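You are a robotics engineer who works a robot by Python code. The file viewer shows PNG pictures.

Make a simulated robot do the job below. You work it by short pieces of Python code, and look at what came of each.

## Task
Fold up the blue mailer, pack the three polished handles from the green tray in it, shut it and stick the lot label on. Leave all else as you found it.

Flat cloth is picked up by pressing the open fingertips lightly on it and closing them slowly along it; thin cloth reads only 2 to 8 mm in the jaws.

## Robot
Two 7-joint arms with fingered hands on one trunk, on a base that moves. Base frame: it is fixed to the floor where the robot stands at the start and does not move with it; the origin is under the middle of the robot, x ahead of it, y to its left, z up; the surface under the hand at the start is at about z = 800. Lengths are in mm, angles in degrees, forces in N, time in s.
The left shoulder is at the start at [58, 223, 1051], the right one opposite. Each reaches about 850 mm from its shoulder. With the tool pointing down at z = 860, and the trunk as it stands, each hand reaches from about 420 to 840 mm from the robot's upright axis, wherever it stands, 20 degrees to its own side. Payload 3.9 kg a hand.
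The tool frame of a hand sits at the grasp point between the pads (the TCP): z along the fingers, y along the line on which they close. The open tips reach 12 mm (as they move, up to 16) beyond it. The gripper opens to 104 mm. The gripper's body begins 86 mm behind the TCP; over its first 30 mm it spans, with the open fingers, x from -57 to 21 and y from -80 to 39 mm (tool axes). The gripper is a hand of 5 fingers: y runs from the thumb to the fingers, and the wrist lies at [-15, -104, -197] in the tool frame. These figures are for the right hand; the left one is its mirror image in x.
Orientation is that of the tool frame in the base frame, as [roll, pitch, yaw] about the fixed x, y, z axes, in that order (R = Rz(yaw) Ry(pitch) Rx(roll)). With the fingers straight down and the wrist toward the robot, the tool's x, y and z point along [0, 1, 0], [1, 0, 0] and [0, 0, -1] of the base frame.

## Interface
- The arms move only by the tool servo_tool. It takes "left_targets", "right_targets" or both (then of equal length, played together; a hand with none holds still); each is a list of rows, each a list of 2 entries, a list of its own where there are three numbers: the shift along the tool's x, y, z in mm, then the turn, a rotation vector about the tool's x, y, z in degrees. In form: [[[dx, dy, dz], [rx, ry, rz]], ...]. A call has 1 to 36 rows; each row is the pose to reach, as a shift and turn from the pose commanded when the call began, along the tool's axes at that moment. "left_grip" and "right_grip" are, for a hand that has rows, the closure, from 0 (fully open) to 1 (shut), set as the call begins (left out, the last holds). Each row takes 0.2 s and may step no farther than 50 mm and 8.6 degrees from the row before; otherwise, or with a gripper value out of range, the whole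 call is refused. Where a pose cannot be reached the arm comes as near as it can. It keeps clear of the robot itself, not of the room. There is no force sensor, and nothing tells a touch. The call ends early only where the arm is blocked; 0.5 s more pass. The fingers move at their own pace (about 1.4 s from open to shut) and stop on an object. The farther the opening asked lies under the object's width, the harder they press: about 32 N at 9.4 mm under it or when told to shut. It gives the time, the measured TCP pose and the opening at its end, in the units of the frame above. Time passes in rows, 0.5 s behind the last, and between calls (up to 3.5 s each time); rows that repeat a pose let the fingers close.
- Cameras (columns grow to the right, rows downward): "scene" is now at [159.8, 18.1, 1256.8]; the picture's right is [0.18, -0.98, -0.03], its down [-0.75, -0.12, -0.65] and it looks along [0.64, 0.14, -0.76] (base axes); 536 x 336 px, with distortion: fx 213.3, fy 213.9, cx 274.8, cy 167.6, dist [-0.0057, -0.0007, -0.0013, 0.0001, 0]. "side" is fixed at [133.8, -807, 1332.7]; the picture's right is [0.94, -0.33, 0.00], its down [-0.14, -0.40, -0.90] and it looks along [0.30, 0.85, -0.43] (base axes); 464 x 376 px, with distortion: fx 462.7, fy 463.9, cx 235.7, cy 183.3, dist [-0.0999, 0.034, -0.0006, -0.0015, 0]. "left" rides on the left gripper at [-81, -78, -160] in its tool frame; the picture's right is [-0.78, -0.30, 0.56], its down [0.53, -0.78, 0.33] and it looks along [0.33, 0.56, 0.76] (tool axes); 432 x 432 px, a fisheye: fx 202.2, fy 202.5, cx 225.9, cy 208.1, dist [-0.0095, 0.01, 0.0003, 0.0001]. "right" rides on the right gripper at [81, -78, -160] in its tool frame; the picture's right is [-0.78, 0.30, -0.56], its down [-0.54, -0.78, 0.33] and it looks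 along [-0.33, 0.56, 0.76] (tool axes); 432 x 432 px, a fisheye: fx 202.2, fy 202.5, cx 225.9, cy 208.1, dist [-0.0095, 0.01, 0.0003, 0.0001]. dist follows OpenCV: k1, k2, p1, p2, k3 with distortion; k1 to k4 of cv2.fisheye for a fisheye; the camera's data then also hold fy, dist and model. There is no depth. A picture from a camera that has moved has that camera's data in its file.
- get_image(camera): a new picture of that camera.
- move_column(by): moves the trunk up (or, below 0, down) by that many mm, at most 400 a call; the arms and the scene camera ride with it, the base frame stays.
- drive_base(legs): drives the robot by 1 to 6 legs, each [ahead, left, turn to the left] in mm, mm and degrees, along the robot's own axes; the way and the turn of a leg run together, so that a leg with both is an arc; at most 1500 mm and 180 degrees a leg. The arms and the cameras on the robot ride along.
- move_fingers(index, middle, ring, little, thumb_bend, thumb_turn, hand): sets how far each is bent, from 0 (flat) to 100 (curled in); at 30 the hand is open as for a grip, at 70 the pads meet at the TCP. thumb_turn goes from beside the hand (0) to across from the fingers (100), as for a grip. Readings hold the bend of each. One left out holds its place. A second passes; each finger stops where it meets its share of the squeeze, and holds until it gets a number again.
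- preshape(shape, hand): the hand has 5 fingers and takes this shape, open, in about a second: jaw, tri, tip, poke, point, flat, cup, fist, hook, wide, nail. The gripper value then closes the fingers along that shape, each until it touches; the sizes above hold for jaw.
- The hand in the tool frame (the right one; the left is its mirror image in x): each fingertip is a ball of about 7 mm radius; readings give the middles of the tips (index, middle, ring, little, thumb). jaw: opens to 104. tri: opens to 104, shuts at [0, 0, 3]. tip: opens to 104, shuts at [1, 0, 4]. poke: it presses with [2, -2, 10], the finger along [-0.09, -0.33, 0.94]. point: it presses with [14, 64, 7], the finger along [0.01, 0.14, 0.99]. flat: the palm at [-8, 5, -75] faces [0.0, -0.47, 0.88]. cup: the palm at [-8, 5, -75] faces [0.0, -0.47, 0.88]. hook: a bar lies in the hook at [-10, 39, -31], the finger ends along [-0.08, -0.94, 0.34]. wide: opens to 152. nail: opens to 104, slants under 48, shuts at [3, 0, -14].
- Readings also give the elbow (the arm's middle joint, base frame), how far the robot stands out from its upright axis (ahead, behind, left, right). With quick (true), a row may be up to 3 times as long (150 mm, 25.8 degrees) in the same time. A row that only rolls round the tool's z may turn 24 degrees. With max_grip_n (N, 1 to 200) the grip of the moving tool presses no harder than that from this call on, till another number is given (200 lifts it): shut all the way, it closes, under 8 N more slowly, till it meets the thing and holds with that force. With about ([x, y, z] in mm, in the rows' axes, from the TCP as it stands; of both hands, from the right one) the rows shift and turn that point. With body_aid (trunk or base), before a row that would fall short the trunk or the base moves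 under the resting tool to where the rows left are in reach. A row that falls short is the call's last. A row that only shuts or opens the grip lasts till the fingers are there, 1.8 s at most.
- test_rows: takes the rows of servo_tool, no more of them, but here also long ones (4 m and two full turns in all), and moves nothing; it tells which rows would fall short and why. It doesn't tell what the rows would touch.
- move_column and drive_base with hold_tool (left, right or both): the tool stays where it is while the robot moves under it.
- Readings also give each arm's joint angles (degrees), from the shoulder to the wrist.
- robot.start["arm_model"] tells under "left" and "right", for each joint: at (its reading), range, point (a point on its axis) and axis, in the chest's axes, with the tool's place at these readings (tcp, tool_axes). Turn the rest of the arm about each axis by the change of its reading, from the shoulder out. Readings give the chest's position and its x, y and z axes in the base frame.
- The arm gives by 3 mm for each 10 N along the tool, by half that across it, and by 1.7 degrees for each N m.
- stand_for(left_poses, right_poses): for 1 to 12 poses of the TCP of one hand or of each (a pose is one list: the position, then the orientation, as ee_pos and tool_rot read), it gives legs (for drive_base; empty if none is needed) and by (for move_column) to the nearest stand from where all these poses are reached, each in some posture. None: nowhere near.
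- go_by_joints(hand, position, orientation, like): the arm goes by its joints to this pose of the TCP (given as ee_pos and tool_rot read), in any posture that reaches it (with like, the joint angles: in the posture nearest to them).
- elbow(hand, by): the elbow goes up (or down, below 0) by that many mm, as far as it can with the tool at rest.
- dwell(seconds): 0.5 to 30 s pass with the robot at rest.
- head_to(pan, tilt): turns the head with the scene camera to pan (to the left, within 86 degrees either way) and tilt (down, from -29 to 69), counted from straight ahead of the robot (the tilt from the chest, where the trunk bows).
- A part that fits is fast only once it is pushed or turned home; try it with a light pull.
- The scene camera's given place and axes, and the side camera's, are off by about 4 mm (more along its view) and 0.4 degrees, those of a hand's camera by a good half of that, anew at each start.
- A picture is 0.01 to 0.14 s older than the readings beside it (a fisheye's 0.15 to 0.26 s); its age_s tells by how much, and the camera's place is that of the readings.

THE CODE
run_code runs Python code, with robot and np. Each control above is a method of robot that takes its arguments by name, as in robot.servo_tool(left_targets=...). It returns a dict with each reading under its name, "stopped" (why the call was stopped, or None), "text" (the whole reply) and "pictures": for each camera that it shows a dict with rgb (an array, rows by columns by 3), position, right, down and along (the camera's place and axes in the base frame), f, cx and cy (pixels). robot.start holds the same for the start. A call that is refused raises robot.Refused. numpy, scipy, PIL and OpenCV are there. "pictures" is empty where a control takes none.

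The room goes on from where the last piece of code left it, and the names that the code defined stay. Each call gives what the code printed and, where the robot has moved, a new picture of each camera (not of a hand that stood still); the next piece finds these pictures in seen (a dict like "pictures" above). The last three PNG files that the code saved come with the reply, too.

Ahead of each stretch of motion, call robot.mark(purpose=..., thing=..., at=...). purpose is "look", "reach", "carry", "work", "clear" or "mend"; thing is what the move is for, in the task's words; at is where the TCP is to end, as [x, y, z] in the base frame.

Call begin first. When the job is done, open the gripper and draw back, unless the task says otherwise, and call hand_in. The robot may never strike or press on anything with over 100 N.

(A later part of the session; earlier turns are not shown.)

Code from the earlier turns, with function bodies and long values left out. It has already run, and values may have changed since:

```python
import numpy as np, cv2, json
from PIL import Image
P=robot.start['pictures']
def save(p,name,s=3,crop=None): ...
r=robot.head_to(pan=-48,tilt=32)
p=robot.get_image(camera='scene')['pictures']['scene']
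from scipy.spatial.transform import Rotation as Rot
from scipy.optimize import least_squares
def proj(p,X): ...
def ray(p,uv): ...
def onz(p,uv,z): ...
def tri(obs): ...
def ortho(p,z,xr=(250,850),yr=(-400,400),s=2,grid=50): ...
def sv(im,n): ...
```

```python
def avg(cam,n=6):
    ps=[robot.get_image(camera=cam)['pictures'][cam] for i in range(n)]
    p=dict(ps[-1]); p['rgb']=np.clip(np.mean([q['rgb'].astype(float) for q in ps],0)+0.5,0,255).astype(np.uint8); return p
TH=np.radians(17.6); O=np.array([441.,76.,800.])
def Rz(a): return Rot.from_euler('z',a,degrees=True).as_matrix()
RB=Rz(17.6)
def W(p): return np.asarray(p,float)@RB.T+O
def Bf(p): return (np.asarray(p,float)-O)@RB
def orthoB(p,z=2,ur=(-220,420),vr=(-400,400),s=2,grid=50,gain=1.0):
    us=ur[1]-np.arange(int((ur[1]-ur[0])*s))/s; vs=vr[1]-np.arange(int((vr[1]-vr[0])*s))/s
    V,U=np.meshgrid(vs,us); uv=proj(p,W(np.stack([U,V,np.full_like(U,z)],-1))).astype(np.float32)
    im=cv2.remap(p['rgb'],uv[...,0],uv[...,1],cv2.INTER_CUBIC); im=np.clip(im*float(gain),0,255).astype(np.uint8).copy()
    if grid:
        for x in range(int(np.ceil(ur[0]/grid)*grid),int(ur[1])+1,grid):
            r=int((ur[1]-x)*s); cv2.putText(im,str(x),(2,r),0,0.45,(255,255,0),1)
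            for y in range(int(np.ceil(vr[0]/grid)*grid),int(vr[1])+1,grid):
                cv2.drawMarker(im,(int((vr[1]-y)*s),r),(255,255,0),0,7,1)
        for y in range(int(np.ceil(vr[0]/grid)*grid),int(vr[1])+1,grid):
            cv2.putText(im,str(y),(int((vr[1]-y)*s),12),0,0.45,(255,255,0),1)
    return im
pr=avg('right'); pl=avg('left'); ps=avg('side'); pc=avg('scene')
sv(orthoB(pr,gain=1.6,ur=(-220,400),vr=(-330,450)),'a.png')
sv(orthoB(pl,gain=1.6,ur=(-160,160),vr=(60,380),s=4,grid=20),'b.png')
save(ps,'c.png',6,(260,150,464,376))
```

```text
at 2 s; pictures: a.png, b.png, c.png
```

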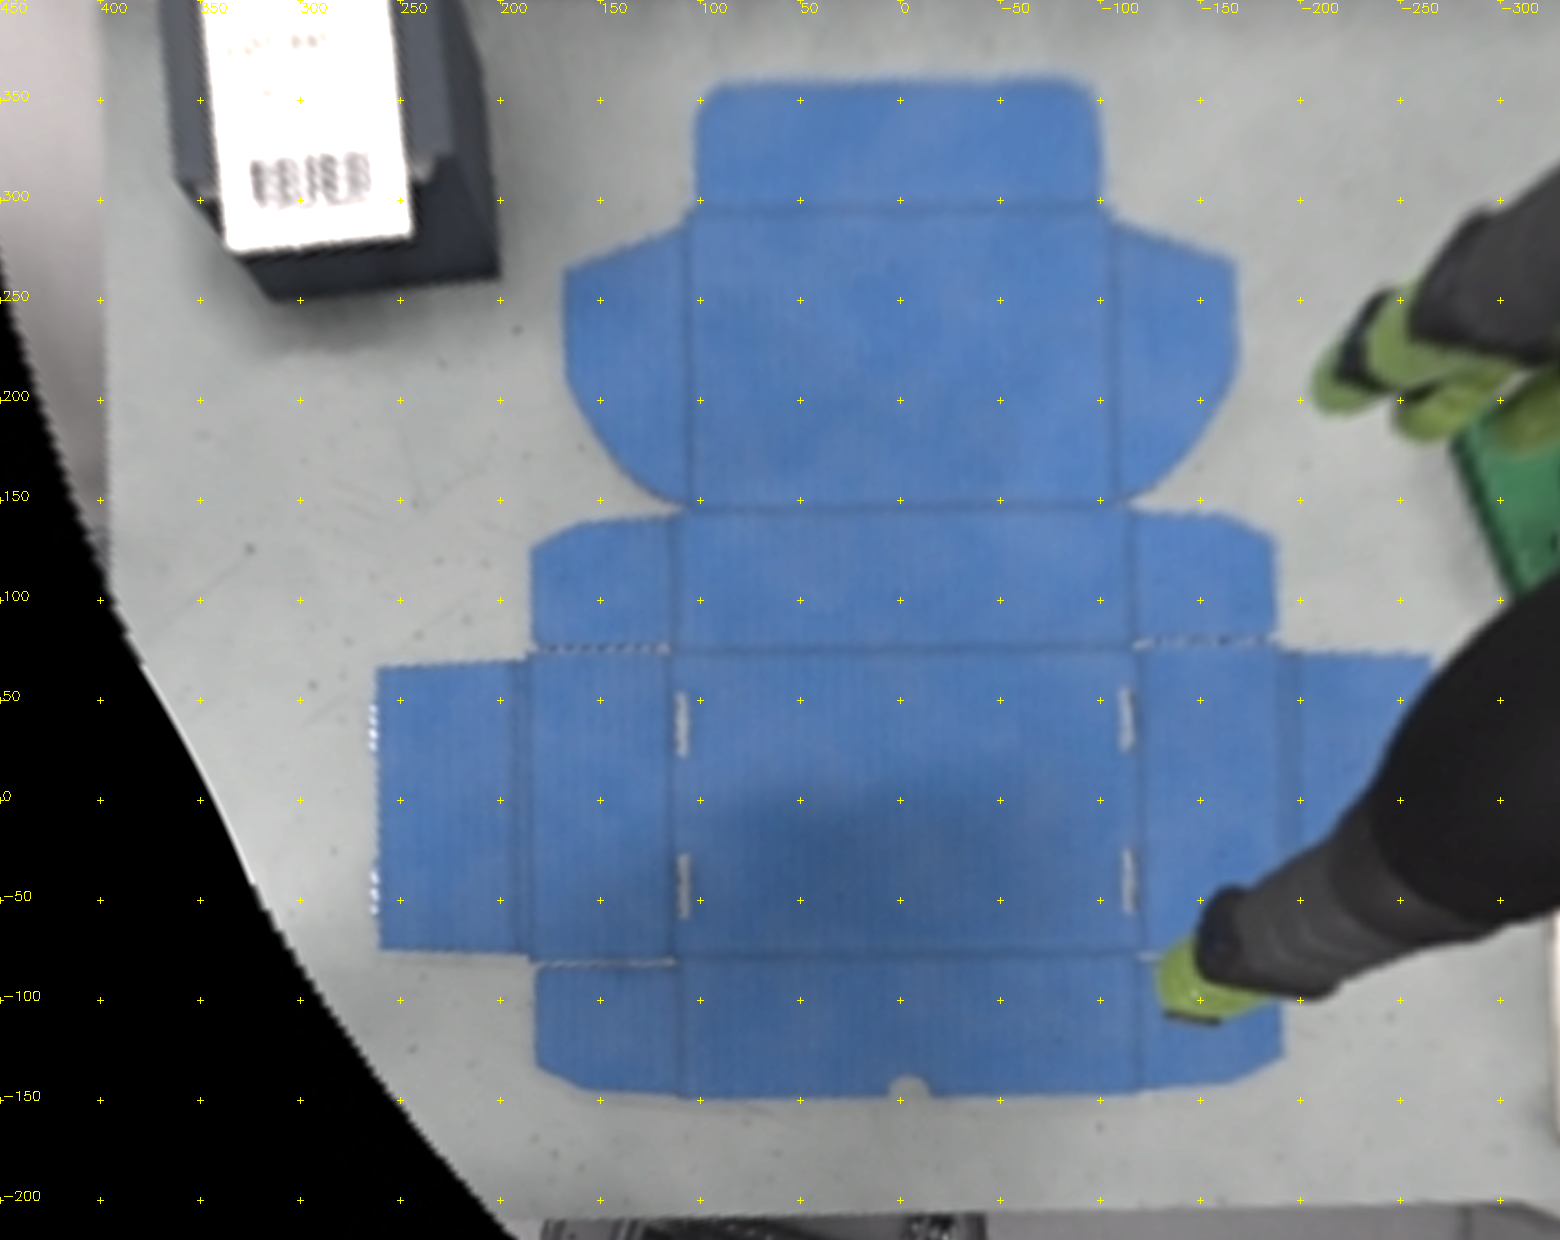

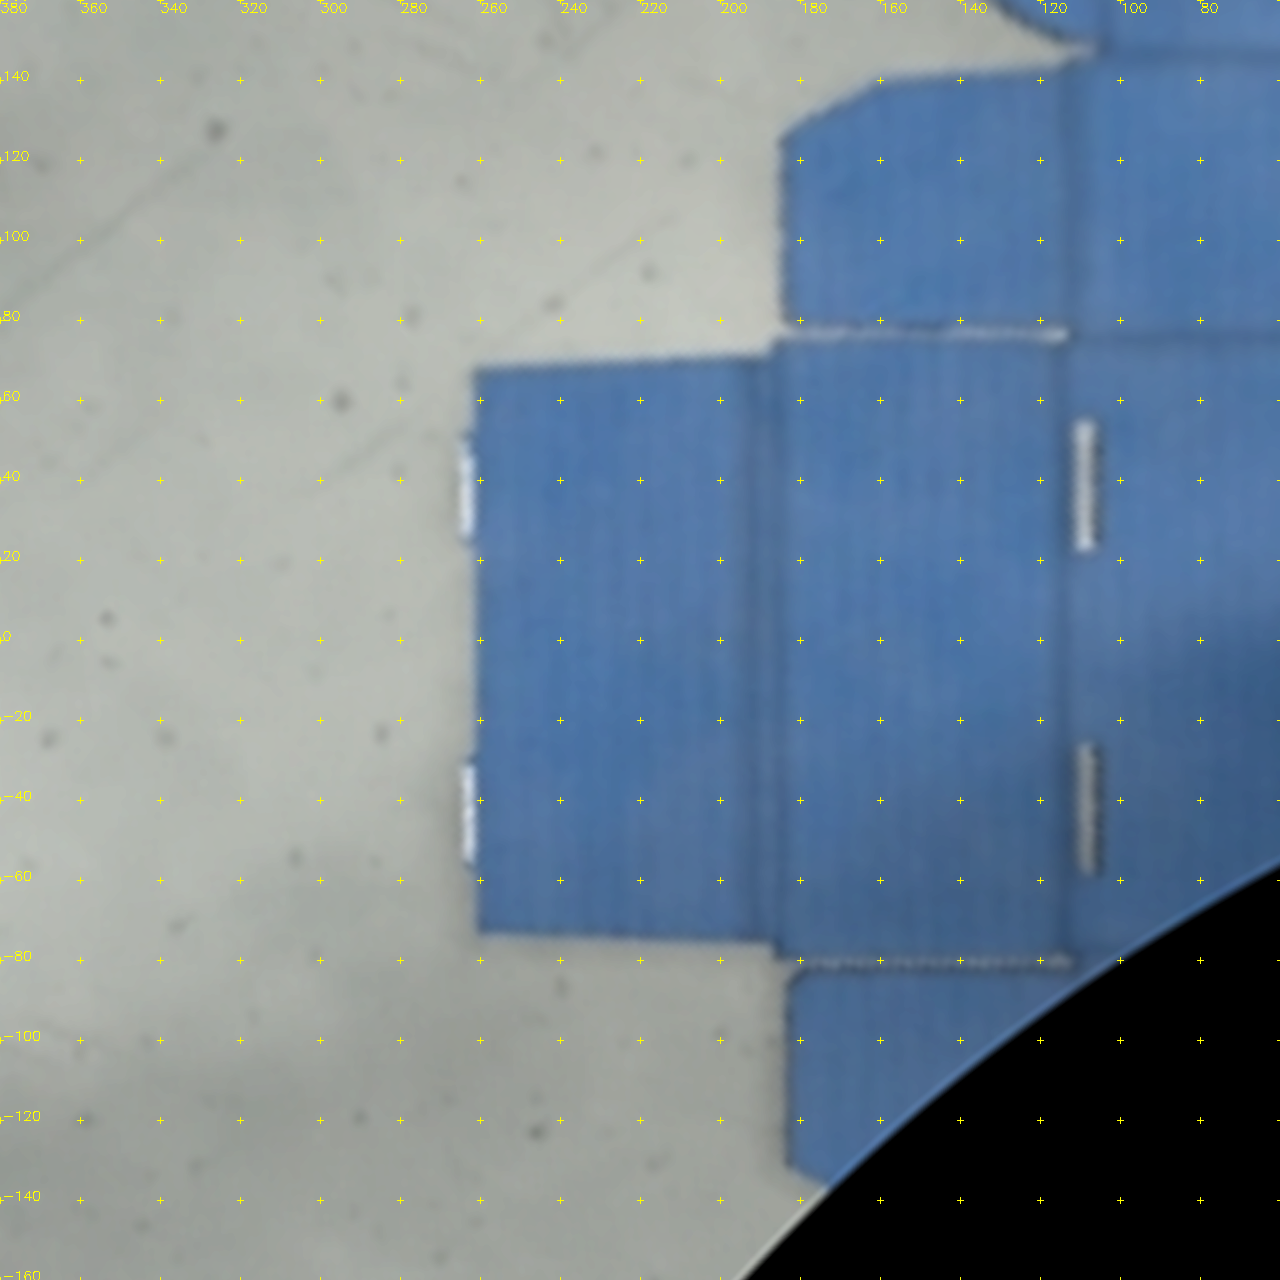

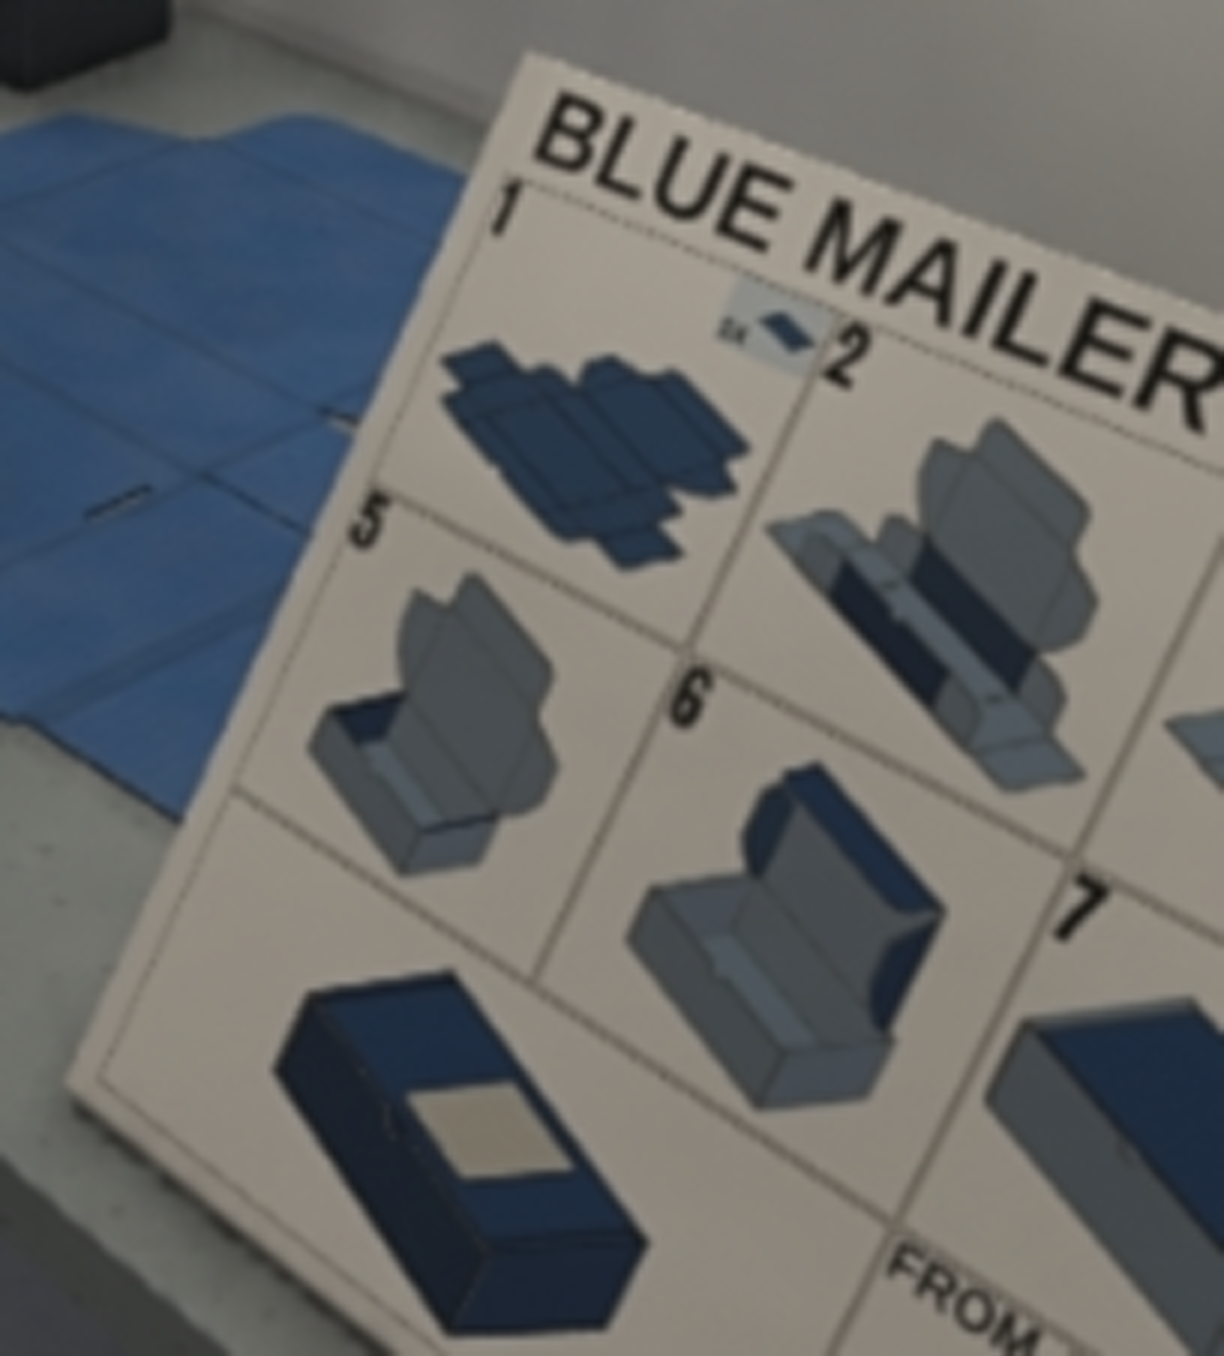

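```python
def big(p,crop,s,g=1.6):
    x0,y0,x1,y1=crop; im=cv2.resize(p['rgb'][y0:y1,x0:x1],None,fx=s,fy=s,interpolation=cv2.INTER_CUBIC)
    return (255*(im/255.)**(1/g)).astype(np.uint8)
sv(np.hstack([big(pr,(180,260,280,340),8),big(pl,(190,250,290,330),8)]),'a.png')
sv(np.hstack([big(P['scene'],(0,40,150,170),6),big(P['scene'],(250,20,370,150),6)]),'b.png')
sv(np.hstack([big(pr,(215,160,315,240),8),big(pl,(150,155,250,235),8)]),'c.png')
AM=robot.start['arm_model']
def fk(h,q,chest=None):
    m=AM[h]; Rr=np.eye(3); t=np.zeros(3); pts=[]
    for i in range(7):
        a=np.array(m['axis'][i]); a=a/np.linalg.norm(a); p=np.array(m['point'][i])
        pts.append(Rr@p+t)
        Ri=Rot.from_rotvec(a*np.radians(q[i]-m['at'][i])).as_matrix()
        t=Rr@(p-Ri@p)+t; Rr=Rr@Ri
    T=Rr@np.array(m['tcp'])+t; A=Rr@np.array(m['tool_axes']).T; pts=np.array(pts)
    if chest is not None:
        c,C=chest; return C@T+c, C@A, pts@C.T+c
    return T,A,pts
def chest_of(r): return np.array(r['chest position']),np.array(r['chest axes']).T
for h in ('left','right'):
    T,A,pts=fk(h,r[h+'_joint angles'],chest_of(r)); print(T,Rot.from_matrix(A).as_euler('xyz',degrees=True),pts[3])
for uv in [(1428/3,300/3),(1337/3,750/3)]: print(uv)
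X,e=tri([(P['scene'],(1428/3-.33,300/3-.33)),(ps,(260+528/6-.4,150+52/6-.4))]); print('card top left',X,Bf(X),e)
X,e=tri([(P['scene'],(1337/3-.33,750/3-.33)),(ps,(260+68/6-.4,150+1085/6-.4))]); print('card bottom left',X,Bf(X),e)
print('robot in B',Bf([-4.2,-3.3,800]))
```

```text
[ 419.01967542  401.59938637 1002.74623323] [-1.79934268e+02  4.99450532e-02  9.00001234e+01] [ 108.1884617   545.12558977 1019.36507386]
[ 434.24625654   42.42346173 1079.34304346] [-1.79966023e+02  3.23221311e-02  8.99274133e+01] [ 350.38351861 -263.48744234 1195.10763519]
(476.0, 100.0)
(445.6666666666667, 250.0)
card top left [ 517.05400095 -240.77100848 1061.33759443] [ -23.28805127 -324.93960907  261.33759443] [array([ 0.4, -1.5]), array([-0.7,  1.3])]
card bottom left [ 376.03474479 -290.40574741  801.93736393] [-172.71434081 -329.61100193    1.93736393] [array([-0. , -0.4]), array([-0.5,  0.3])]
robot in B [-448.33841764   59.02705541    0.        ]
at 2 s; pictures: a.png, b.png, c.png
```

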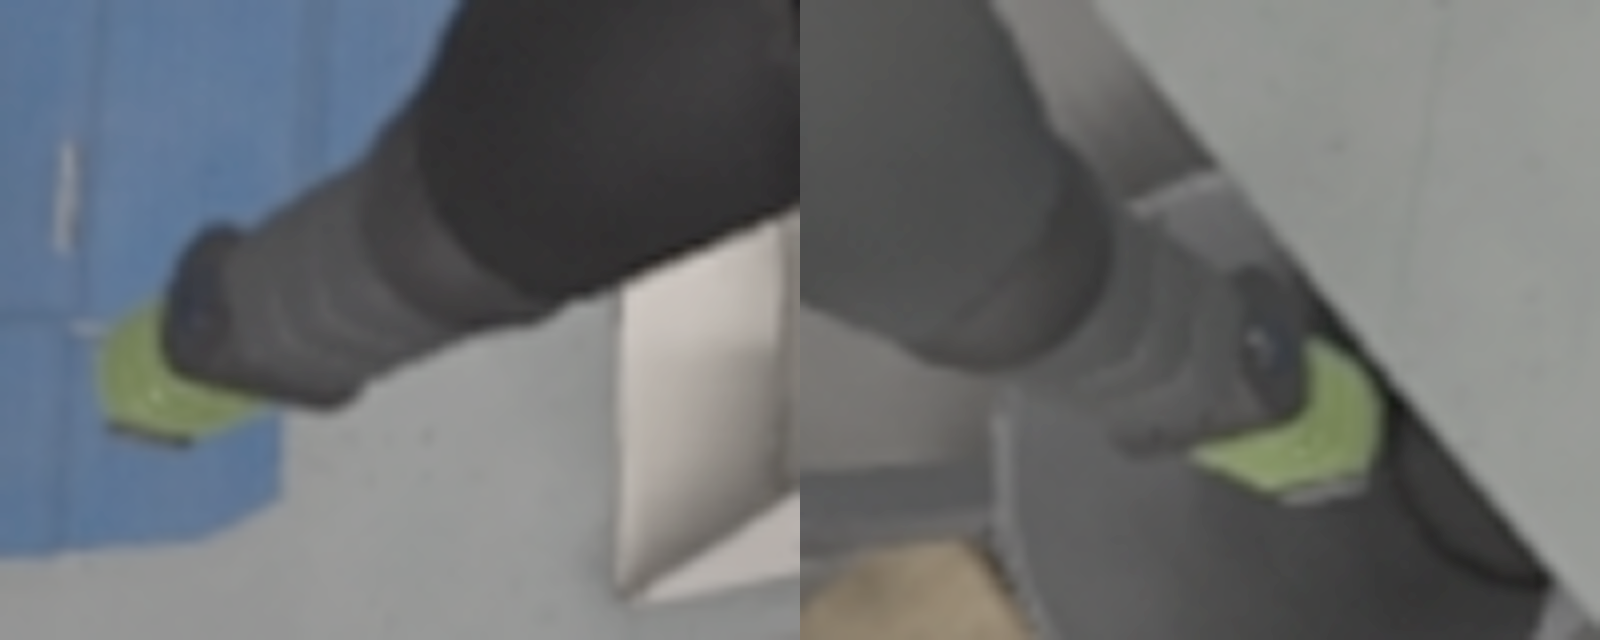

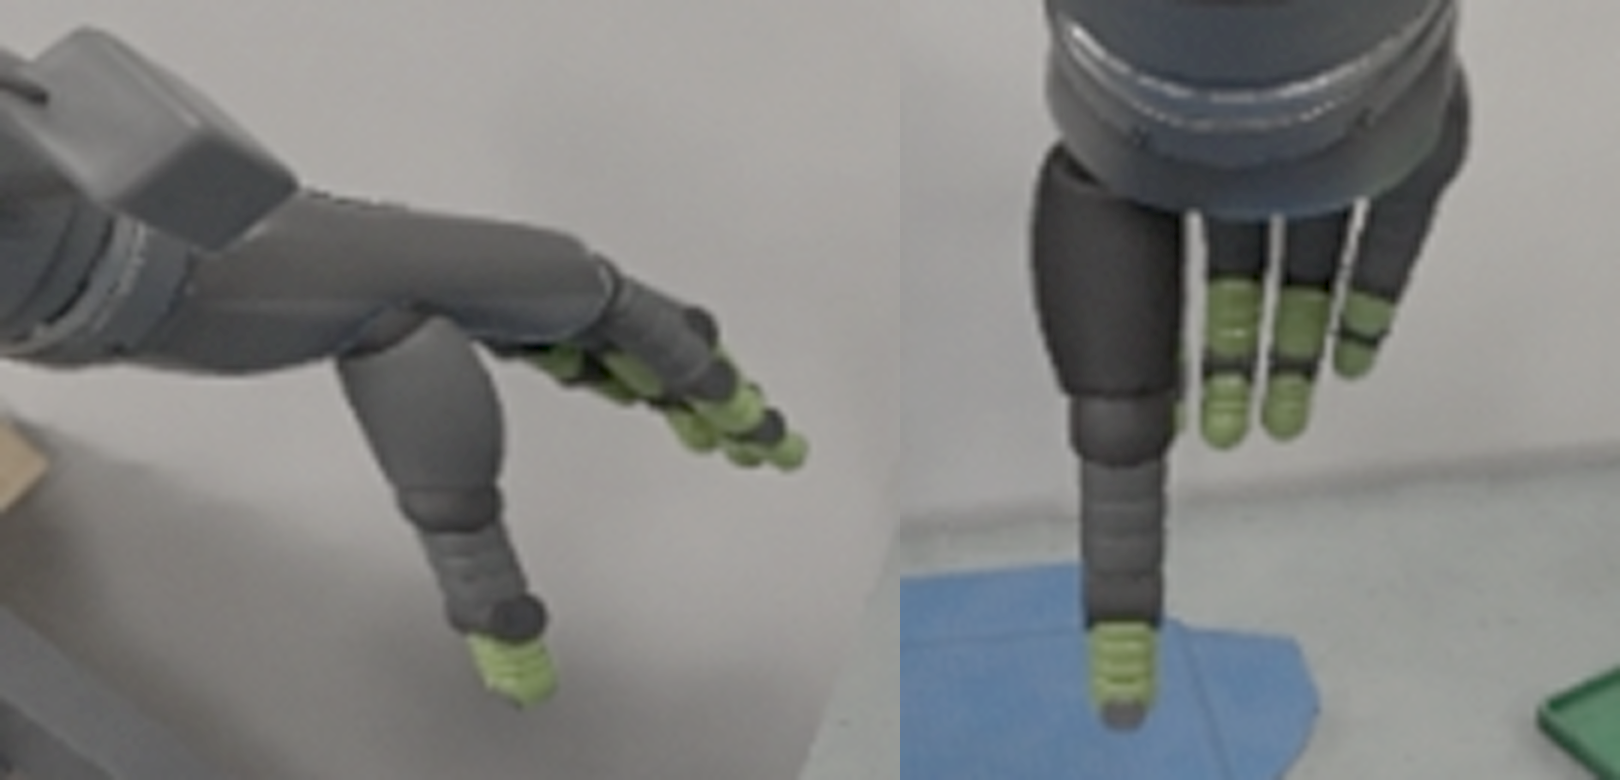

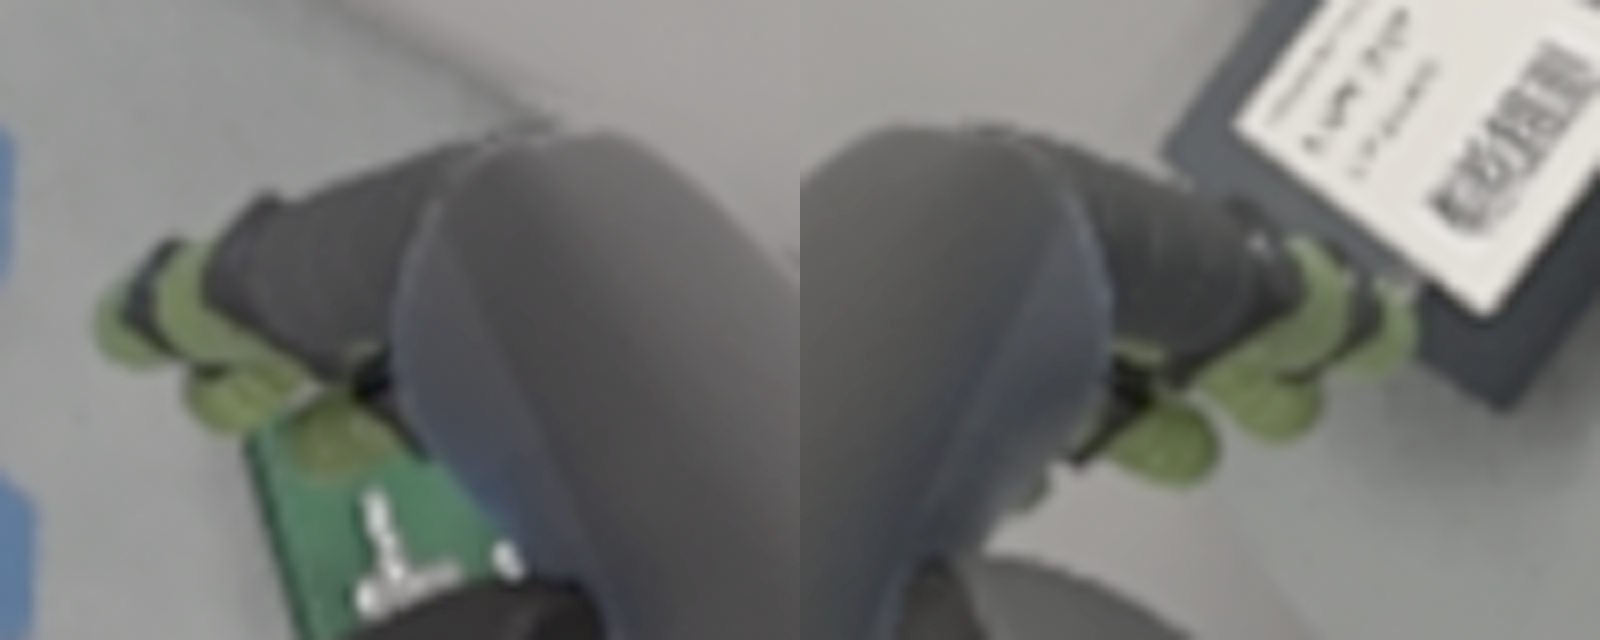

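```python
D0=np.array([[0,1,0],[1,0,0],[0,0,-1.]]).T   # columns: tool x,y,z in box frame
def ori(yaw=0,pitch=0,roll=0):
    # box-frame orientation: pitch>0 tips the fingers forward (toward tool y), roll about the heading, yaw about vertical
    return Rz(yaw)@Rot.from_euler('x',roll,degrees=True).as_matrix()@Rot.from_euler('y',-pitch,degrees=True).as_matrix()@D0
def rpy(Rw): return Rot.from_matrix(Rw).as_euler('xyz',degrees=True)
def ik(h,Tw,Rw,chest,q0,wq=0.02,qref=None):
    lo,hi=np.array(AM[h]['range']).T
    qref=np.array(q0 if qref is None else qref,float)
    def f(q):
        T,A,pts=fk(h,q,chest)
        return np.r_[T-Tw,200*Rot.from_matrix(A@Rw.T).as_rotvec(),wq*(q-qref)]
    s=least_squares(f,np.clip(q0,lo+3.1,hi-3.1),bounds=(lo+3,hi-3),max_nfev=60)
    return s.x,np.linalg.norm(s.fun[:6]),np.min(np.minimum(s.x-lo,hi-s.x))
def chest_at(u,v,dz,pitch=9.7):
    c=W([u+24,v+4,257+dz]); C=RB@Rot.from_euler('y',pitch,degrees=True).as_matrix(); return c,C
poses=[('right',(-125,-50,20),ori(0,15)),('right',(-10,-50,60),ori(0,15)),('left',(10,60,10),ori(-60,0)),
 ('right',(340,-20,0),ori(10,-10)),('right',(40,-20,270),ori(20,-10)),('right',(200,-135,10),ori(45,15)),('right',(0,-113,40),ori(90,0)),('left',(0,113,40),ori(-90,0)),
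 ('right',(0,-240,10),ori(90,15)),('left',(0,240,10),ori(-90,15)),('right',(133,-345,15),ori(-20,0)),('right',(199,-510,15),ori(-20,0)),('left',(235,260,70),ori(0,80))]
qn={'left':np.array([40,60,-20,100,60,-60,20.]),'right':np.array([40,60,20,100,-60,60,-20.])}
for (u,v,dz) in [(-448,40,120),(-520,20,0),(-520,20,120),(-580,20,120)]:
    ch=chest_at(u,v,dz); print(u,v,dz)
    for h,p,Rb in poses:
        q,e,m=ik(h,W(p),RB@Rb,ch,qn[h]); el=Bf(fk(h,q,ch)[2][3])
        print('  ',h,p,'err %.0f margin %.0f'%(e,m),np.round(q).astype(int),'elbow',np.round(el).astype(int))
print(robot.stand_for(right_poses=[[W(p).tolist(),rpy(RB@Rb).tolist()] for h,p,Rb in poses[:10] if h=='right'],left_poses=[[W(p).tolist(),rpy(RB@Rb).tolist()] for h,p,Rb in poses[:10] if h=='left'])['text'])
```

```text
-448 40 120
   right (-125, -50, 20) err 5 margin 3 [  98    5 -144  141 -161  108  -27] elbow [ -59 -198  344]
   right (-10, -50, 60) err 0 margin 3 [ 106   25 -132  132 -161   86  -52] elbow [ -82 -304  392]
   left (10, 60, 10) err 0 margin 37 [ 47  27 -54 107  48 -68  -2] elbow [-197  402  141]
   right (340, -20, 0) err 46 margin 3 [  85   -7  -95    9  -96   40 -169] elbow [ -74 -120  287]
   right (40, -20, 270) err 0 margin 12 [  91   27  -59  108 -112  103 -129] elbow [ -88 -315  338]
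   right (200, -135, 10) err 0 margin 29 [  47   27  -28   72 -114   54  143] elbow [-191 -321  146]
   right (0, -113, 40) err 0 margin 23 [  38   33  -25  103 -106   92  128] elbow [-236 -350  132]
   left (0, 113, 40) err 0 margin 37 [ 50  32 -47 103  75 -78 -40] elbow [-191  427  163]
   right (0, -240, 10) err 0 margin 35 [ 34  53 -28  84 -72  80  96] elbow [-284 -436  190]
   left (0, 240, 10) err 0 margin 34 [ 31  41 -22  93  95 -81 -72] elbow [-275  474  144]
   right (133, -345, 15) err 0 margin 19 [  50   55  -48   92 -145   65 -126] elbow [-249 -443  227]
   right (199, -510, 15) err 0 margin 6 [  63   49  -46   48 -125   49 -166] elbow [-197 -420  247]
   left (235, 260, 70) err 0 margin 28 [ 49  31 -74  66 -89 -65 144] elbow [-197  420  152]
-520 20 0
   right (-125, -50, 20) err 10 margin 3 [  81   29  -91  141 -158  112  -82] elbow [-177 -342  155]
   right (-10, -50, 60) err 0 margin 10 [  80   32  -74  125 -154   98 -101] elbow [-186 -360  157]
   left (10, 60, 10) err 0 margin 36 [ 63  25 -47  99  62 -79  -6] elbow [-206  371   83]
   right (340, -20, 0) err 86 margin 3 [  94   -8  -92    8  -97   42 -169] elbow [-138 -134  220]
   right (40, -20, 270) err 0 margin 10 [ 108   15  -57   78 -109  105 -144] elbow [-142 -271  306]
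   right (200, -135, 10) err 0 margin 26 [  69   22  -34   59 -111   61  146] elbow [-186 -315  107]
   right (0, -113, 40) err 0 margin 16 [ 63  28 -32  90 -98  99 134] elbow [-214 -347   87]
   left (0, 113, 40) err 0 margin 22 [ 66  27 -39  90  83 -93 -42] elbow [-200  381  100]
   right (0, -240, 10) err 0 margin 23 [ 56  46 -29  78 -74  92 109] elbow [-277 -430  100]
   left (0, 240, 10) err 0 margin 20 [ 52  37 -21  82  96 -95 -65] elbow [-266  439   69]
   right (133, -345, 15) err 0 margin 27 [  72   48  -52   81 -137   76 -135] elbow [-247 -432  152]
   right (199, -510, 15) err 4 margin 3 [  97   41  -94   29  -93   48 -169] elbow [-198 -401  236]
   left (235, 260, 70) err 0 margin 35 [ 40  12 -13  69  36  21 -21] elbow [-278  309  -16]
-520 20 120
   right (-125, -50, 20) err 0 margin 3 [ 104   10 -141  132 -161   92  -36] elbow [-133 -246  379]
   right (-10, -50, 60) err 0 margin 3 [  93   30 -112  118 -161   80  -73] elbow [-168 -349  329]
   left (10, 60, 10) err 0 margin 48 [ 52  25 -51  92  56 -66 -14] elbow [-242  367  156]
   right (340, -20, 0) err 102 margin 5 [  84   -8  -83    7 -110   32 -167] elbow [-148 -135  284]
   right (40, -20, 270) err 0 margin 18 [  94   21  -62   90 -115   97 -139] elbow [-145 -300  351]
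   right (200, -135, 10) err 0 margin 36 [  60   13  -19   45 -118   55  127] elbow [-199 -268  179]
   right (0, -113, 40) err 0 margin 22 [  49   24  -28   85 -109   93  121] elbow [-253 -325  146]
   left (0, 113, 40) err 0 margin 33 [ 55  26 -43  85  77 -82 -52] elbow [-233  379  173]
   right (0, -240, 10) err 0 margin 28 [ 47  40 -28  67 -81  87  95] elbow [-288 -403  176]
   left (0, 240, 10) err 0 margin 27 [ 44  34 -23  72  92 -88 -80] elbow [-286  421  154]
   right (133, -345, 15) err 0 margin 20 [  62   45  -55   74 -144   62 -131] elbow [-257 -419  229]
   right (199, -510, 15) err 14 margin 3 [  84   36  -93   22  -91   35 -169] elbow [-193 -379  294]
   left (235, 260, 70) err 0 margin 35 [ 46  12 -28  39  36  47 -10] elbow [-254  304  121]
-580 20 120
   right (-125, -50, 20) err 0 margin 3 [ 105   15 -138  124 -161   81  -44] elbow [-198 -275  387]
   right (-10, -50, 60) err 0 margin 3 [  85   31  -99  107 -161   74  -87] elbow [-236 -351  293]
   left (10, 60, 10) err 0 margin 41 [ 58  18 -48  76  59 -65 -24] elbow [-274  333  171]
   right (340, -20, 0) err 150 margin 5 [  84   -7  -84    7 -112   26 -165] elbow [-208 -139  283]
   right (40, -20, 270) err 0 margin 23 [  96   15  -63   73 -116   91 -149] elbow [-197 -271  362]
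   right (200, -135, 10) err 17 margin 5 [ 79   7 -46   7 -81  43 105] elbow [-207 -225  269]
   right (0, -113, 40) err 0 margin 24 [  58   19  -29   66 -110   91  113] elbow [-271 -297  176]
   left (0, 113, 40) err 0 margin 31 [ 62  19 -41  66  76 -84 -62] elbow [-259  338  192]
   right (0, -240, 10) err 0 margin 22 [ 59  29 -26  44 -90  93  86] elbow [-285 -353  197]
   left (0, 240, 10) err 0 margin 24 [ 56  26 -23  50  86 -91 -89] elbow [-288  380  180]
   right (133, -345, 15) err 0 margin 24 [  71   34  -60   52 -140   55 -139] elbow [-268 -372  245]
   right (199, -510, 15) err 52 margin 3 [  84   29  -94   12  -91   29 -169] elbow [-234 -344  287]
   left (235, 260, 70) err 19 margin 5 [62  3 -6  7  5 53  2] elbow [-245  260  189]
Traceback (most recent call last):
  File "code6", line 26, in <module>
    print(robot.stand_for(right_poses=[[W(p).tolist(),rpy(RB@Rb).tolist()] for h,p,Rb in poses[:10] if h=='right'],left_poses=[[W(p).tolist(),rpy(RB@Rb).tolist()] for h,p,Rb in poses[:10] if h=='left'])['text'])
          ~~~~~~~~~~~~~~~^^^^^^^^^^^^^^^^^^^^^^^^^^^^^^^^^^^^^^^^^^^^^^^^^^^^^^^^^^^^^^^^^^^^^^^^^^^^^^^^^^^^^^^^^^^^^^^^^^^^^^^^^^^^^^^^^^^^^^^^^^^^^^^^^^^^^^^^^^^^^^^^^^^^^^^^^^^^^^^^^^^^^^^^^^^^^^^^^
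Refused: a pose must be a list of 6 entries
at 2 s; pictures: none, as the robot has not moved
```

```python
qn={'left':np.array([50,50,-30,100,70,-70,0.]),'right':np.array([50,50,-30,100,70,-70,0.])}
poses[0:2]=[('right',(-125,-50,20),ori(0,15)),('right',(-10,-50,60),ori(0,15)),('right',(-125,-50,20),ori(25,15))]
for (u,v,dz) in [(-480,20,100),(-530,20,100)]:
    ch=chest_at(u,v,dz); print(u,v,dz)
    for h,p,Rb in poses:
        q,e,m=ik(h,W(p),RB@Rb,ch,qn[h]); el=Bf(fk(h,q,ch)[2][3])
        print('  ',h,p,'err %.0f margin %.0f'%(e,m),np.round(q).astype(int),'elbow',np.round(el).astype(int))
def pose6(p,Rb): return np.r_[W(p),rpy(RB@Rb)].round(1).tolist()
try:
    print(robot.stand_for(right_poses=[pose6(p,Rb) for h,p,Rb in poses[:11] if h=='right'],left_poses=[pose6(p,Rb) for h,p,Rb in poses[:11] if h=='left'])['text'])
except Exception as e: print(e)
```

```text
-480 20 100
   right (-125, -50, 20) err 0 margin 5 [ 13  22 -56 139 -29 -93  52] elbow [-387 -310   42]
   right (-10, -50, 60) err 0 margin 17 [ 34  20 -48 127  -8 -94  50] elbow [-277 -300   71]
   right (-125, -50, 20) err 6 margin 3 [  7  30 -40 141  -2 -71  29] elbow [-414 -352   59]
   left (10, 60, 10) err 0 margin 41 [ 50  28 -51 103  54 -70  -7] elbow [-216  386  135]
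   right (340, -20, 0) err 68 margin 5 [ 85  -9 -73   7  62 -39  11] elbow [-106 -131  275]
   right (40, -20, 270) err 0 margin 4 [  87   16  -47   98   57 -111   42] elbow [-104 -277  292]
   right (200, -135, 10) err 0 margin 49 [ 56  26 -37  65  70 -51 -36] elbow [-189 -333  156]
   right (0, -113, 40) err 0 margin 33 [ 52  37 -42  97  83 -82 -49] elbow [-224 -388  162]
   left (0, 113, 40) err 0 margin 34 [ 54  32 -45  97  80 -81 -44] elbow [-208  408  159]
   right (0, -240, 10) err 0 margin 27 [ 38  43 -20  81  99 -88 -79] elbow [-285 -421  145]
   left (0, 240, 10) err 0 margin 31 [ 39  41 -24  85  97 -84 -74] elbow [-280  454  139]
   right (133, -345, 15) err 0 margin 41 [ 47  43 -31  87  28 -74  42] elbow [-255 -415  162]
   right (199, -510, 15) err 0 margin 39 [ 67  42 -37  41  46 -53  10] elbow [-197 -410  227]
   left (235, 260, 70) err 0 margin 40 [ 35  17 -27  61  45  40 -21] elbow [-265  335   75]
-530 20 100
   right (-125, -50, 20) err 0 margin 11 [ 20  22 -52 133 -21 -91  51] elbow [-400 -306   47]
   right (-10, -50, 60) err 0 margin 26 [ 41  21 -49 118  -2 -89  52] elbow [-293 -305   92]
   right (-125, -50, 20) err 0 margin 9 [ 15  29 -39 135   5 -71  28] elbow [-423 -350   61]
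   left (10, 60, 10) err 0 margin 47 [ 55  24 -50  91  57 -68 -13] elbow [-242  365  146]
   right (340, -20, 0) err 106 margin 5 [ 85  -8 -74   7  62 -33  12] elbow [-156 -135  273]
   right (40, -20, 270) err 0 margin 9 [  89   14  -48   86   55 -106   34] elbow [-149 -264  302]
   right (200, -135, 10) err 0 margin 40 [ 65  17 -34  44  73 -51 -49] elbow [-198 -287  185]
   right (0, -113, 40) err 0 margin 30 [ 58  31 -42  84  82 -85 -56] elbow [-244 -359  170]
   left (0, 113, 40) err 0 margin 32 [ 59  27 -44  83  80 -83 -51] elbow [-231  380  168]
   right (0, -240, 10) err 0 margin 23 [ 48  37 -24  67  95 -92 -83] elbow [-287 -394  155]
   left (0, 240, 10) err 0 margin 27 [ 48  35 -26  71  94 -88 -78] elbow [-285  426  148]
   right (133, -345, 15) err 0 margin 46 [ 56  37 -36  73  28 -69  38] elbow [-264 -389  175]
   right (199, -510, 15) err 12 margin 5 [ 83  29 -48   7  57 -40  -5] elbow [-183 -346  277]
   left (235, 260, 70) err 0 margin 37 [ 48  14 -34  41  45  46 -14] elbow [-257  316  110]
legs: None
by: None
at 2 s; pictures: scene, side
```

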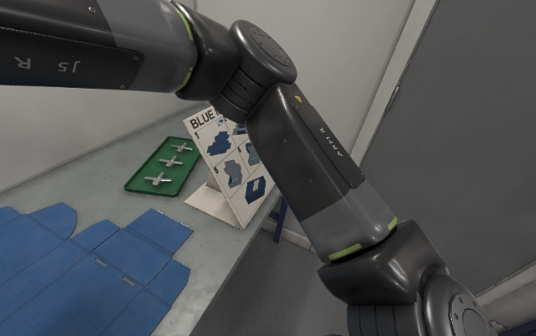

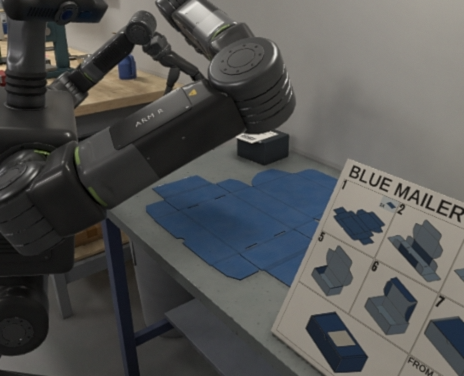

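```python
for z in (750,850,950):
    print(z,[np.round(onz(ps,uv,z)) for uv in [(76,115),(165,96),(180,86),(128,78)]])
# trolley in left cam
sv(big(pl,(0,200,432,432),3),'a.png'); sv(big(ps,(0,0,232,376),4),'b.png')
def line(h,p0,R0,p1,R1,n=1):
    pass
print(W([-600,85,0]))
```

```text
750 [array([ 120., 1248.,  750.]), array([ 552., 1427.,  750.]), array([ 670., 1608.,  750.]), array([ 432., 1910.,  750.])]
850 [array([122., 895., 850.]), array([ 480., 1044.,  850.]), array([ 578., 1193.,  850.]), array([ 381., 1444.,  850.])]
950 [array([125., 542., 950.]), array([408., 661., 950.]), array([486., 779., 950.]), array([330., 977., 950.])]
[-156.61584139  -24.40072769  800.        ]
at 2 s; pictures: a.png, b.png
```

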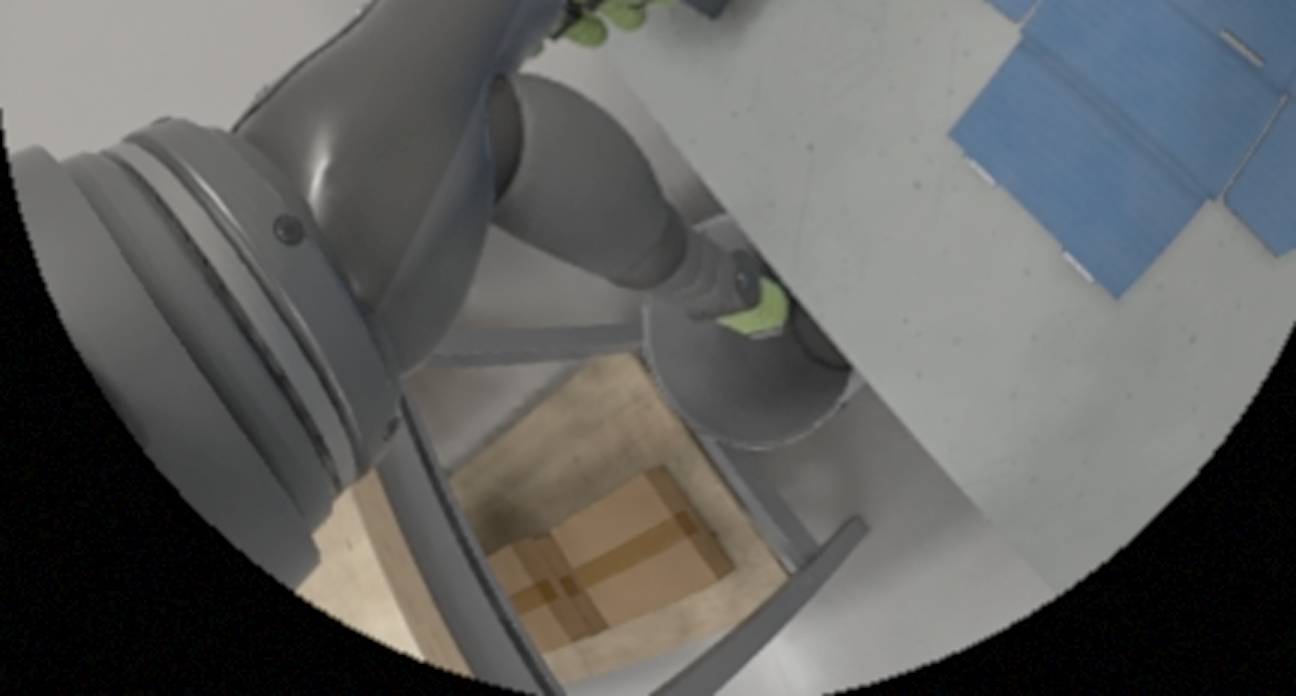

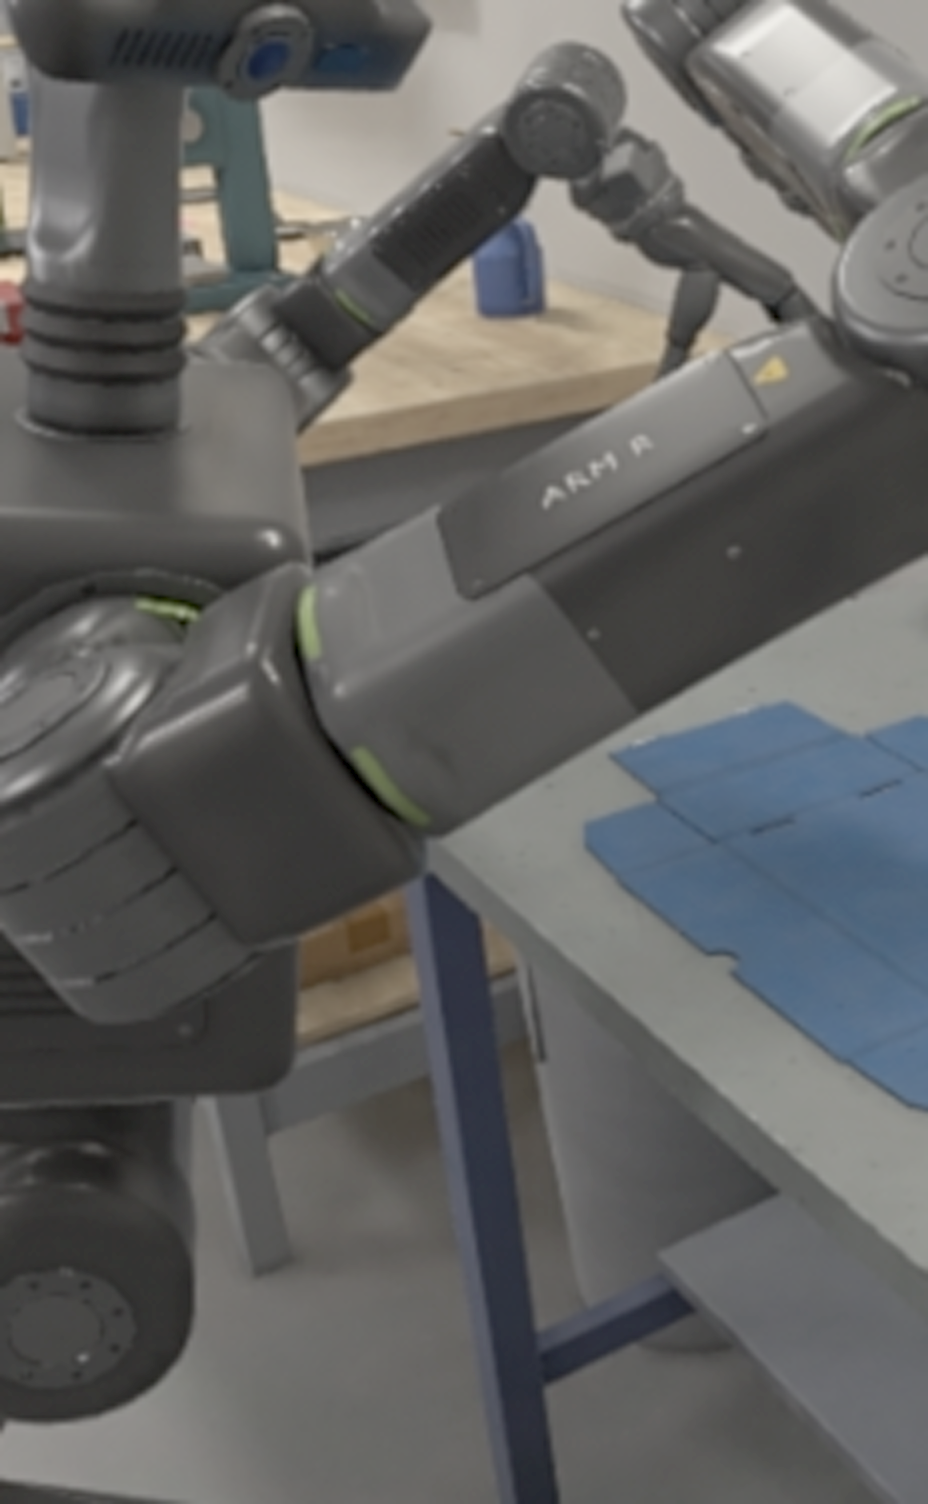

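```python
KEYS=['stopped','clock','robot x, y, heading','chest position','head pan, tilt']
ST={}
def show(r,hands=('left','right')):
    ST.update({k:v for k,v in r.items() if k not in('pictures','text')})
    print({k:r.get(k) for k in KEYS if k in r})
    for h in hands:
        if h+'_ee_pos' in r:
            Rb=RB.T@Rot.from_euler('xyz',r[h+'_tool_rot'],degrees=True).as_matrix()
            print(h,'B',np.round(Bf(r[h+'_ee_pos']),1),'z',np.round(Rb[:,2],2),'y',np.round(Rb[:,1],2),'gap',r.get(h+'_finger_gap'),r.get(h+'_shape'),'q',np.round(r[h+'_joint angles']).astype(int),'elbow',np.round(Bf(r[h+'_elbow'])).astype(int))
robot.mark(purpose="reach",thing="blue mailer",at=[245,155,1158])
r=robot.drive_base(legs=[[-154,2,17.7]]); show(r)
r=robot.move_column(by=80); show(r); print(r['chest axes'],r['trunk travel left (down, up)'])
```

```text
{'stopped': None, 'clock': 3.7, 'robot x, y, heading': [-146.3, -21.6, 18.0], 'chest position': [-128.8, -12.7, 1056.5], 'head pan, tilt': [-47.9, 32.1]}
left B [-171.9  492.4  200. ] z [-0. -0. -1.] y [ 1.    0.01 -0.  ] gap 104.0 jaw q [ 48  80  -1 119  81 -94  29] elbow [-486  635  219]
right B [-154.8  134.   277.8] z [-0.01 -0.   -1.  ] y [ 1.    0.   -0.01] gap 103.7 jaw q [125  10 -74 101 -99 106 -92] elbow [-239 -177  396]
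{'stopped': None, 'clock': 5.3, 'robot x, y, heading': [-146.2, -21.6, 18.0], 'chest position': [-155.7, -20.9, 1138.1], 'head pan, tilt': [-47.9, 32.1]}
left B [-172.6  492.1  280. ] z [-0.  0. -1.] y [ 1.    0.01 -0.  ] gap 104.0 jaw q [ 53  75 -12 115  77 -96  27] elbow [-486  626  295]
right B [-154.6  133.8  357. ] z [-0. -0. -1.] y [ 1.  0. -0.] gap 103.7 jaw q [121  11 -79  97 -99 100 -96] elbow [-267 -180  487]
[[0.9488, 0.3076, -0.0712], [-0.3085, 0.9512, -0.0021], [0.0671, 0.0239, 0.9975]] [-255.0, 136.0]
at 5 s; pictures: scene, right, left, side
```

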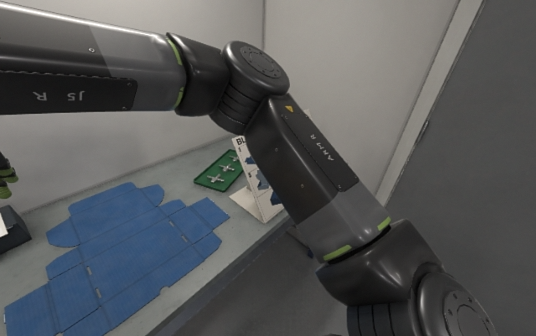

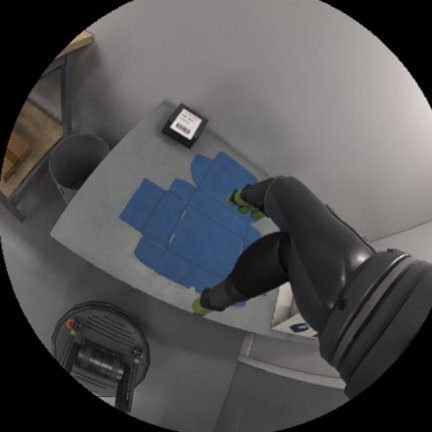

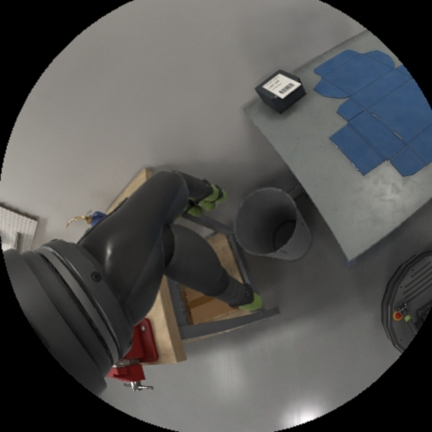

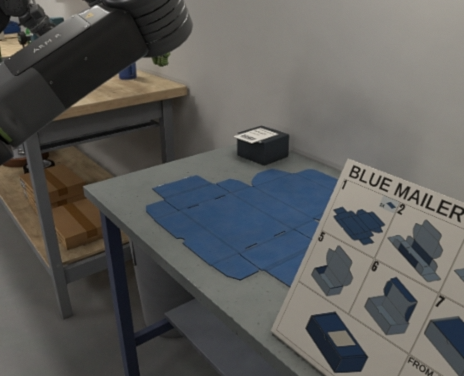

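```python
from scipy.spatial.transform import Slerp
CMD={}
def meas(h,r=None):
    r=r or ST
    return Bf(r[h+'_ee_pos']), RB.T@Rot.from_euler('xyz',r[h+'_tool_rot'],degrees=True).as_matrix()
def sync(*hs):
    for h in hs: CMD[h]=meas(h)
sync('left','right')
def seg(p0,R0,p1,R1,n):
    rv=Rot.from_matrix(R1@R0.T).as_rotvec()
    return [(p0+(p1-p0)*k/n, Rot.from_rotvec(rv*k/n).as_matrix()@R0) for k in range(1,n+1)]
def path(h,wps,start=None):
    # wps: (pos,R or None,step mm per row[,deg per row]); table frame B
    p,Rm=start or CMD[h]; out=[]
    for w in wps:
        p1=np.array(w[0],float); R1=Rm if w[1] is None else w[1]; st=w[2]; ds=w[3] if len(w)>3 else 8.0
        ang=np.degrees(Rot.from_matrix(R1@Rm.T).magnitude())
        n=max(1,int(np.ceil(max(np.linalg.norm(p1-p)/st,ang/ds)-1e-6)))
        out+=seg(p,Rm,p1,R1,n); p,Rm=p1,R1
    return out
def rows(h,poses):
    p0,R0=CMD[h]
    return [[(R0.T@(p-p0)).round(2).tolist(),np.degrees(Rot.from_matrix(R0.T@Rm).as_rotvec()).round(3).tolist()] for p,Rm in poses]
def pad(a,n): return a+[a[-1]]*(n-len(a))
def go(left=None,right=None,lg=None,rg=None,quiet=False,**kw):
    n=max(len(left or []),len(right or []))
    left=pad(left,n) if left else None; right=pad(right,n) if right else None
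    for i in range(0,n,36):
        a=dict(kw)
        if left: a['left_targets']=rows('left',left[i:i+36])
        if right: a['right_targets']=rows('right',right[i:i+36])
        if lg is not None and i==0: a['left_grip']=lg
        if rg is not None and i==0: a['right_grip']=rg
        r=robot.servo_tool(**a)
        if left: CMD['left']=left[i:i+36][-1]
        if right: CMD['right']=right[i:i+36][-1]
        if r['stopped']: print('STOPPED',r['stopped']); break
    if quiet: ST.update({k:v for k,v in r.items() if k not in('pictures','text')})
    else:
        hs=[h for h,x in(('left',left),('right',right)) if x]
        show(r,hs)
        for h in hs: print('  ',h,'meas-cmd',np.round(meas(h)[0]-CMD[h][0],1),'rot',np.round(np.degrees(Rot.from_matrix(meas(h)[1]@CMD[h][1].T).as_rotvec()),1))
    return r
def test(left=None,right=None):
    a={}
    n=max(len(left or []),len(right or [])); idx=np.unique(np.linspace(0,n-1,min(n,36)).round().astype(int))
    if left: a['left_targets']=rows('left',[pad(left,n)[i] for i in idx])
    if right: a['right_targets']=rows('right',[pad(right,n)[i] for i in idx])
    print(robot.test_rows(**a)['text'])
def mark(purpose,thing,p): robot.mark(purpose=purpose,thing=thing,at=W(p).round(0).tolist())
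def tips(h,r=None):
    r=r or ST; p,Rm=meas(h,r); return np.array(r[h+'_fingertips'])@Rm.T+p
ch=chest_of(ST)
tp=np.array([-215,0,170.]); tR=ori(10,25)
q,e,m=ik('right',W(tp),RB@tR,ch,qn['right']); print(np.round(q),e,m,Bf(fk('right',q,ch)[2][3]))
for p_,R_ in [((-176,35,32),ori(0,45)),((-176,35,32),ori(15,45)),((-190,35,20),ori(10,30)),((-80,35,100),ori(0,45))]:
    q2,e,m=ik('right',W(p_),RB@R_,ch,q); print(np.round(q2),e,m,Bf(fk('right',q2,ch)[2][3]))
```

```text
[  60.   28.  -61.  141.   17. -112.   64.] 44.28026476612815 3.0000000000000284 [-305.33005186 -271.95866846  175.65440161]
[ 45.  30. -96. 124. -44. -97.  91.] 0.01611308568917463 18.140385592376802 [-365.12001918 -281.72801706  113.18475429]
[ 42.  41. -91. 127. -45. -74.  91.] 0.021483406915415018 16.521034541633654 [-395.65493145 -335.43469671  130.96069191]
[ 42.  37. -84. 131. -25. -83.  80.] 0.014504163527068329 12.720613327340345 [-387.45179398 -314.73967613  118.96013821]
[ 53.  30. -81. 120. -28. -86.  83.] 0.012928626837411219 24.275315002154954 [-333.37283471 -279.63602007  143.70303651]
at 5 s; pictures: none, as the robot has not moved
```

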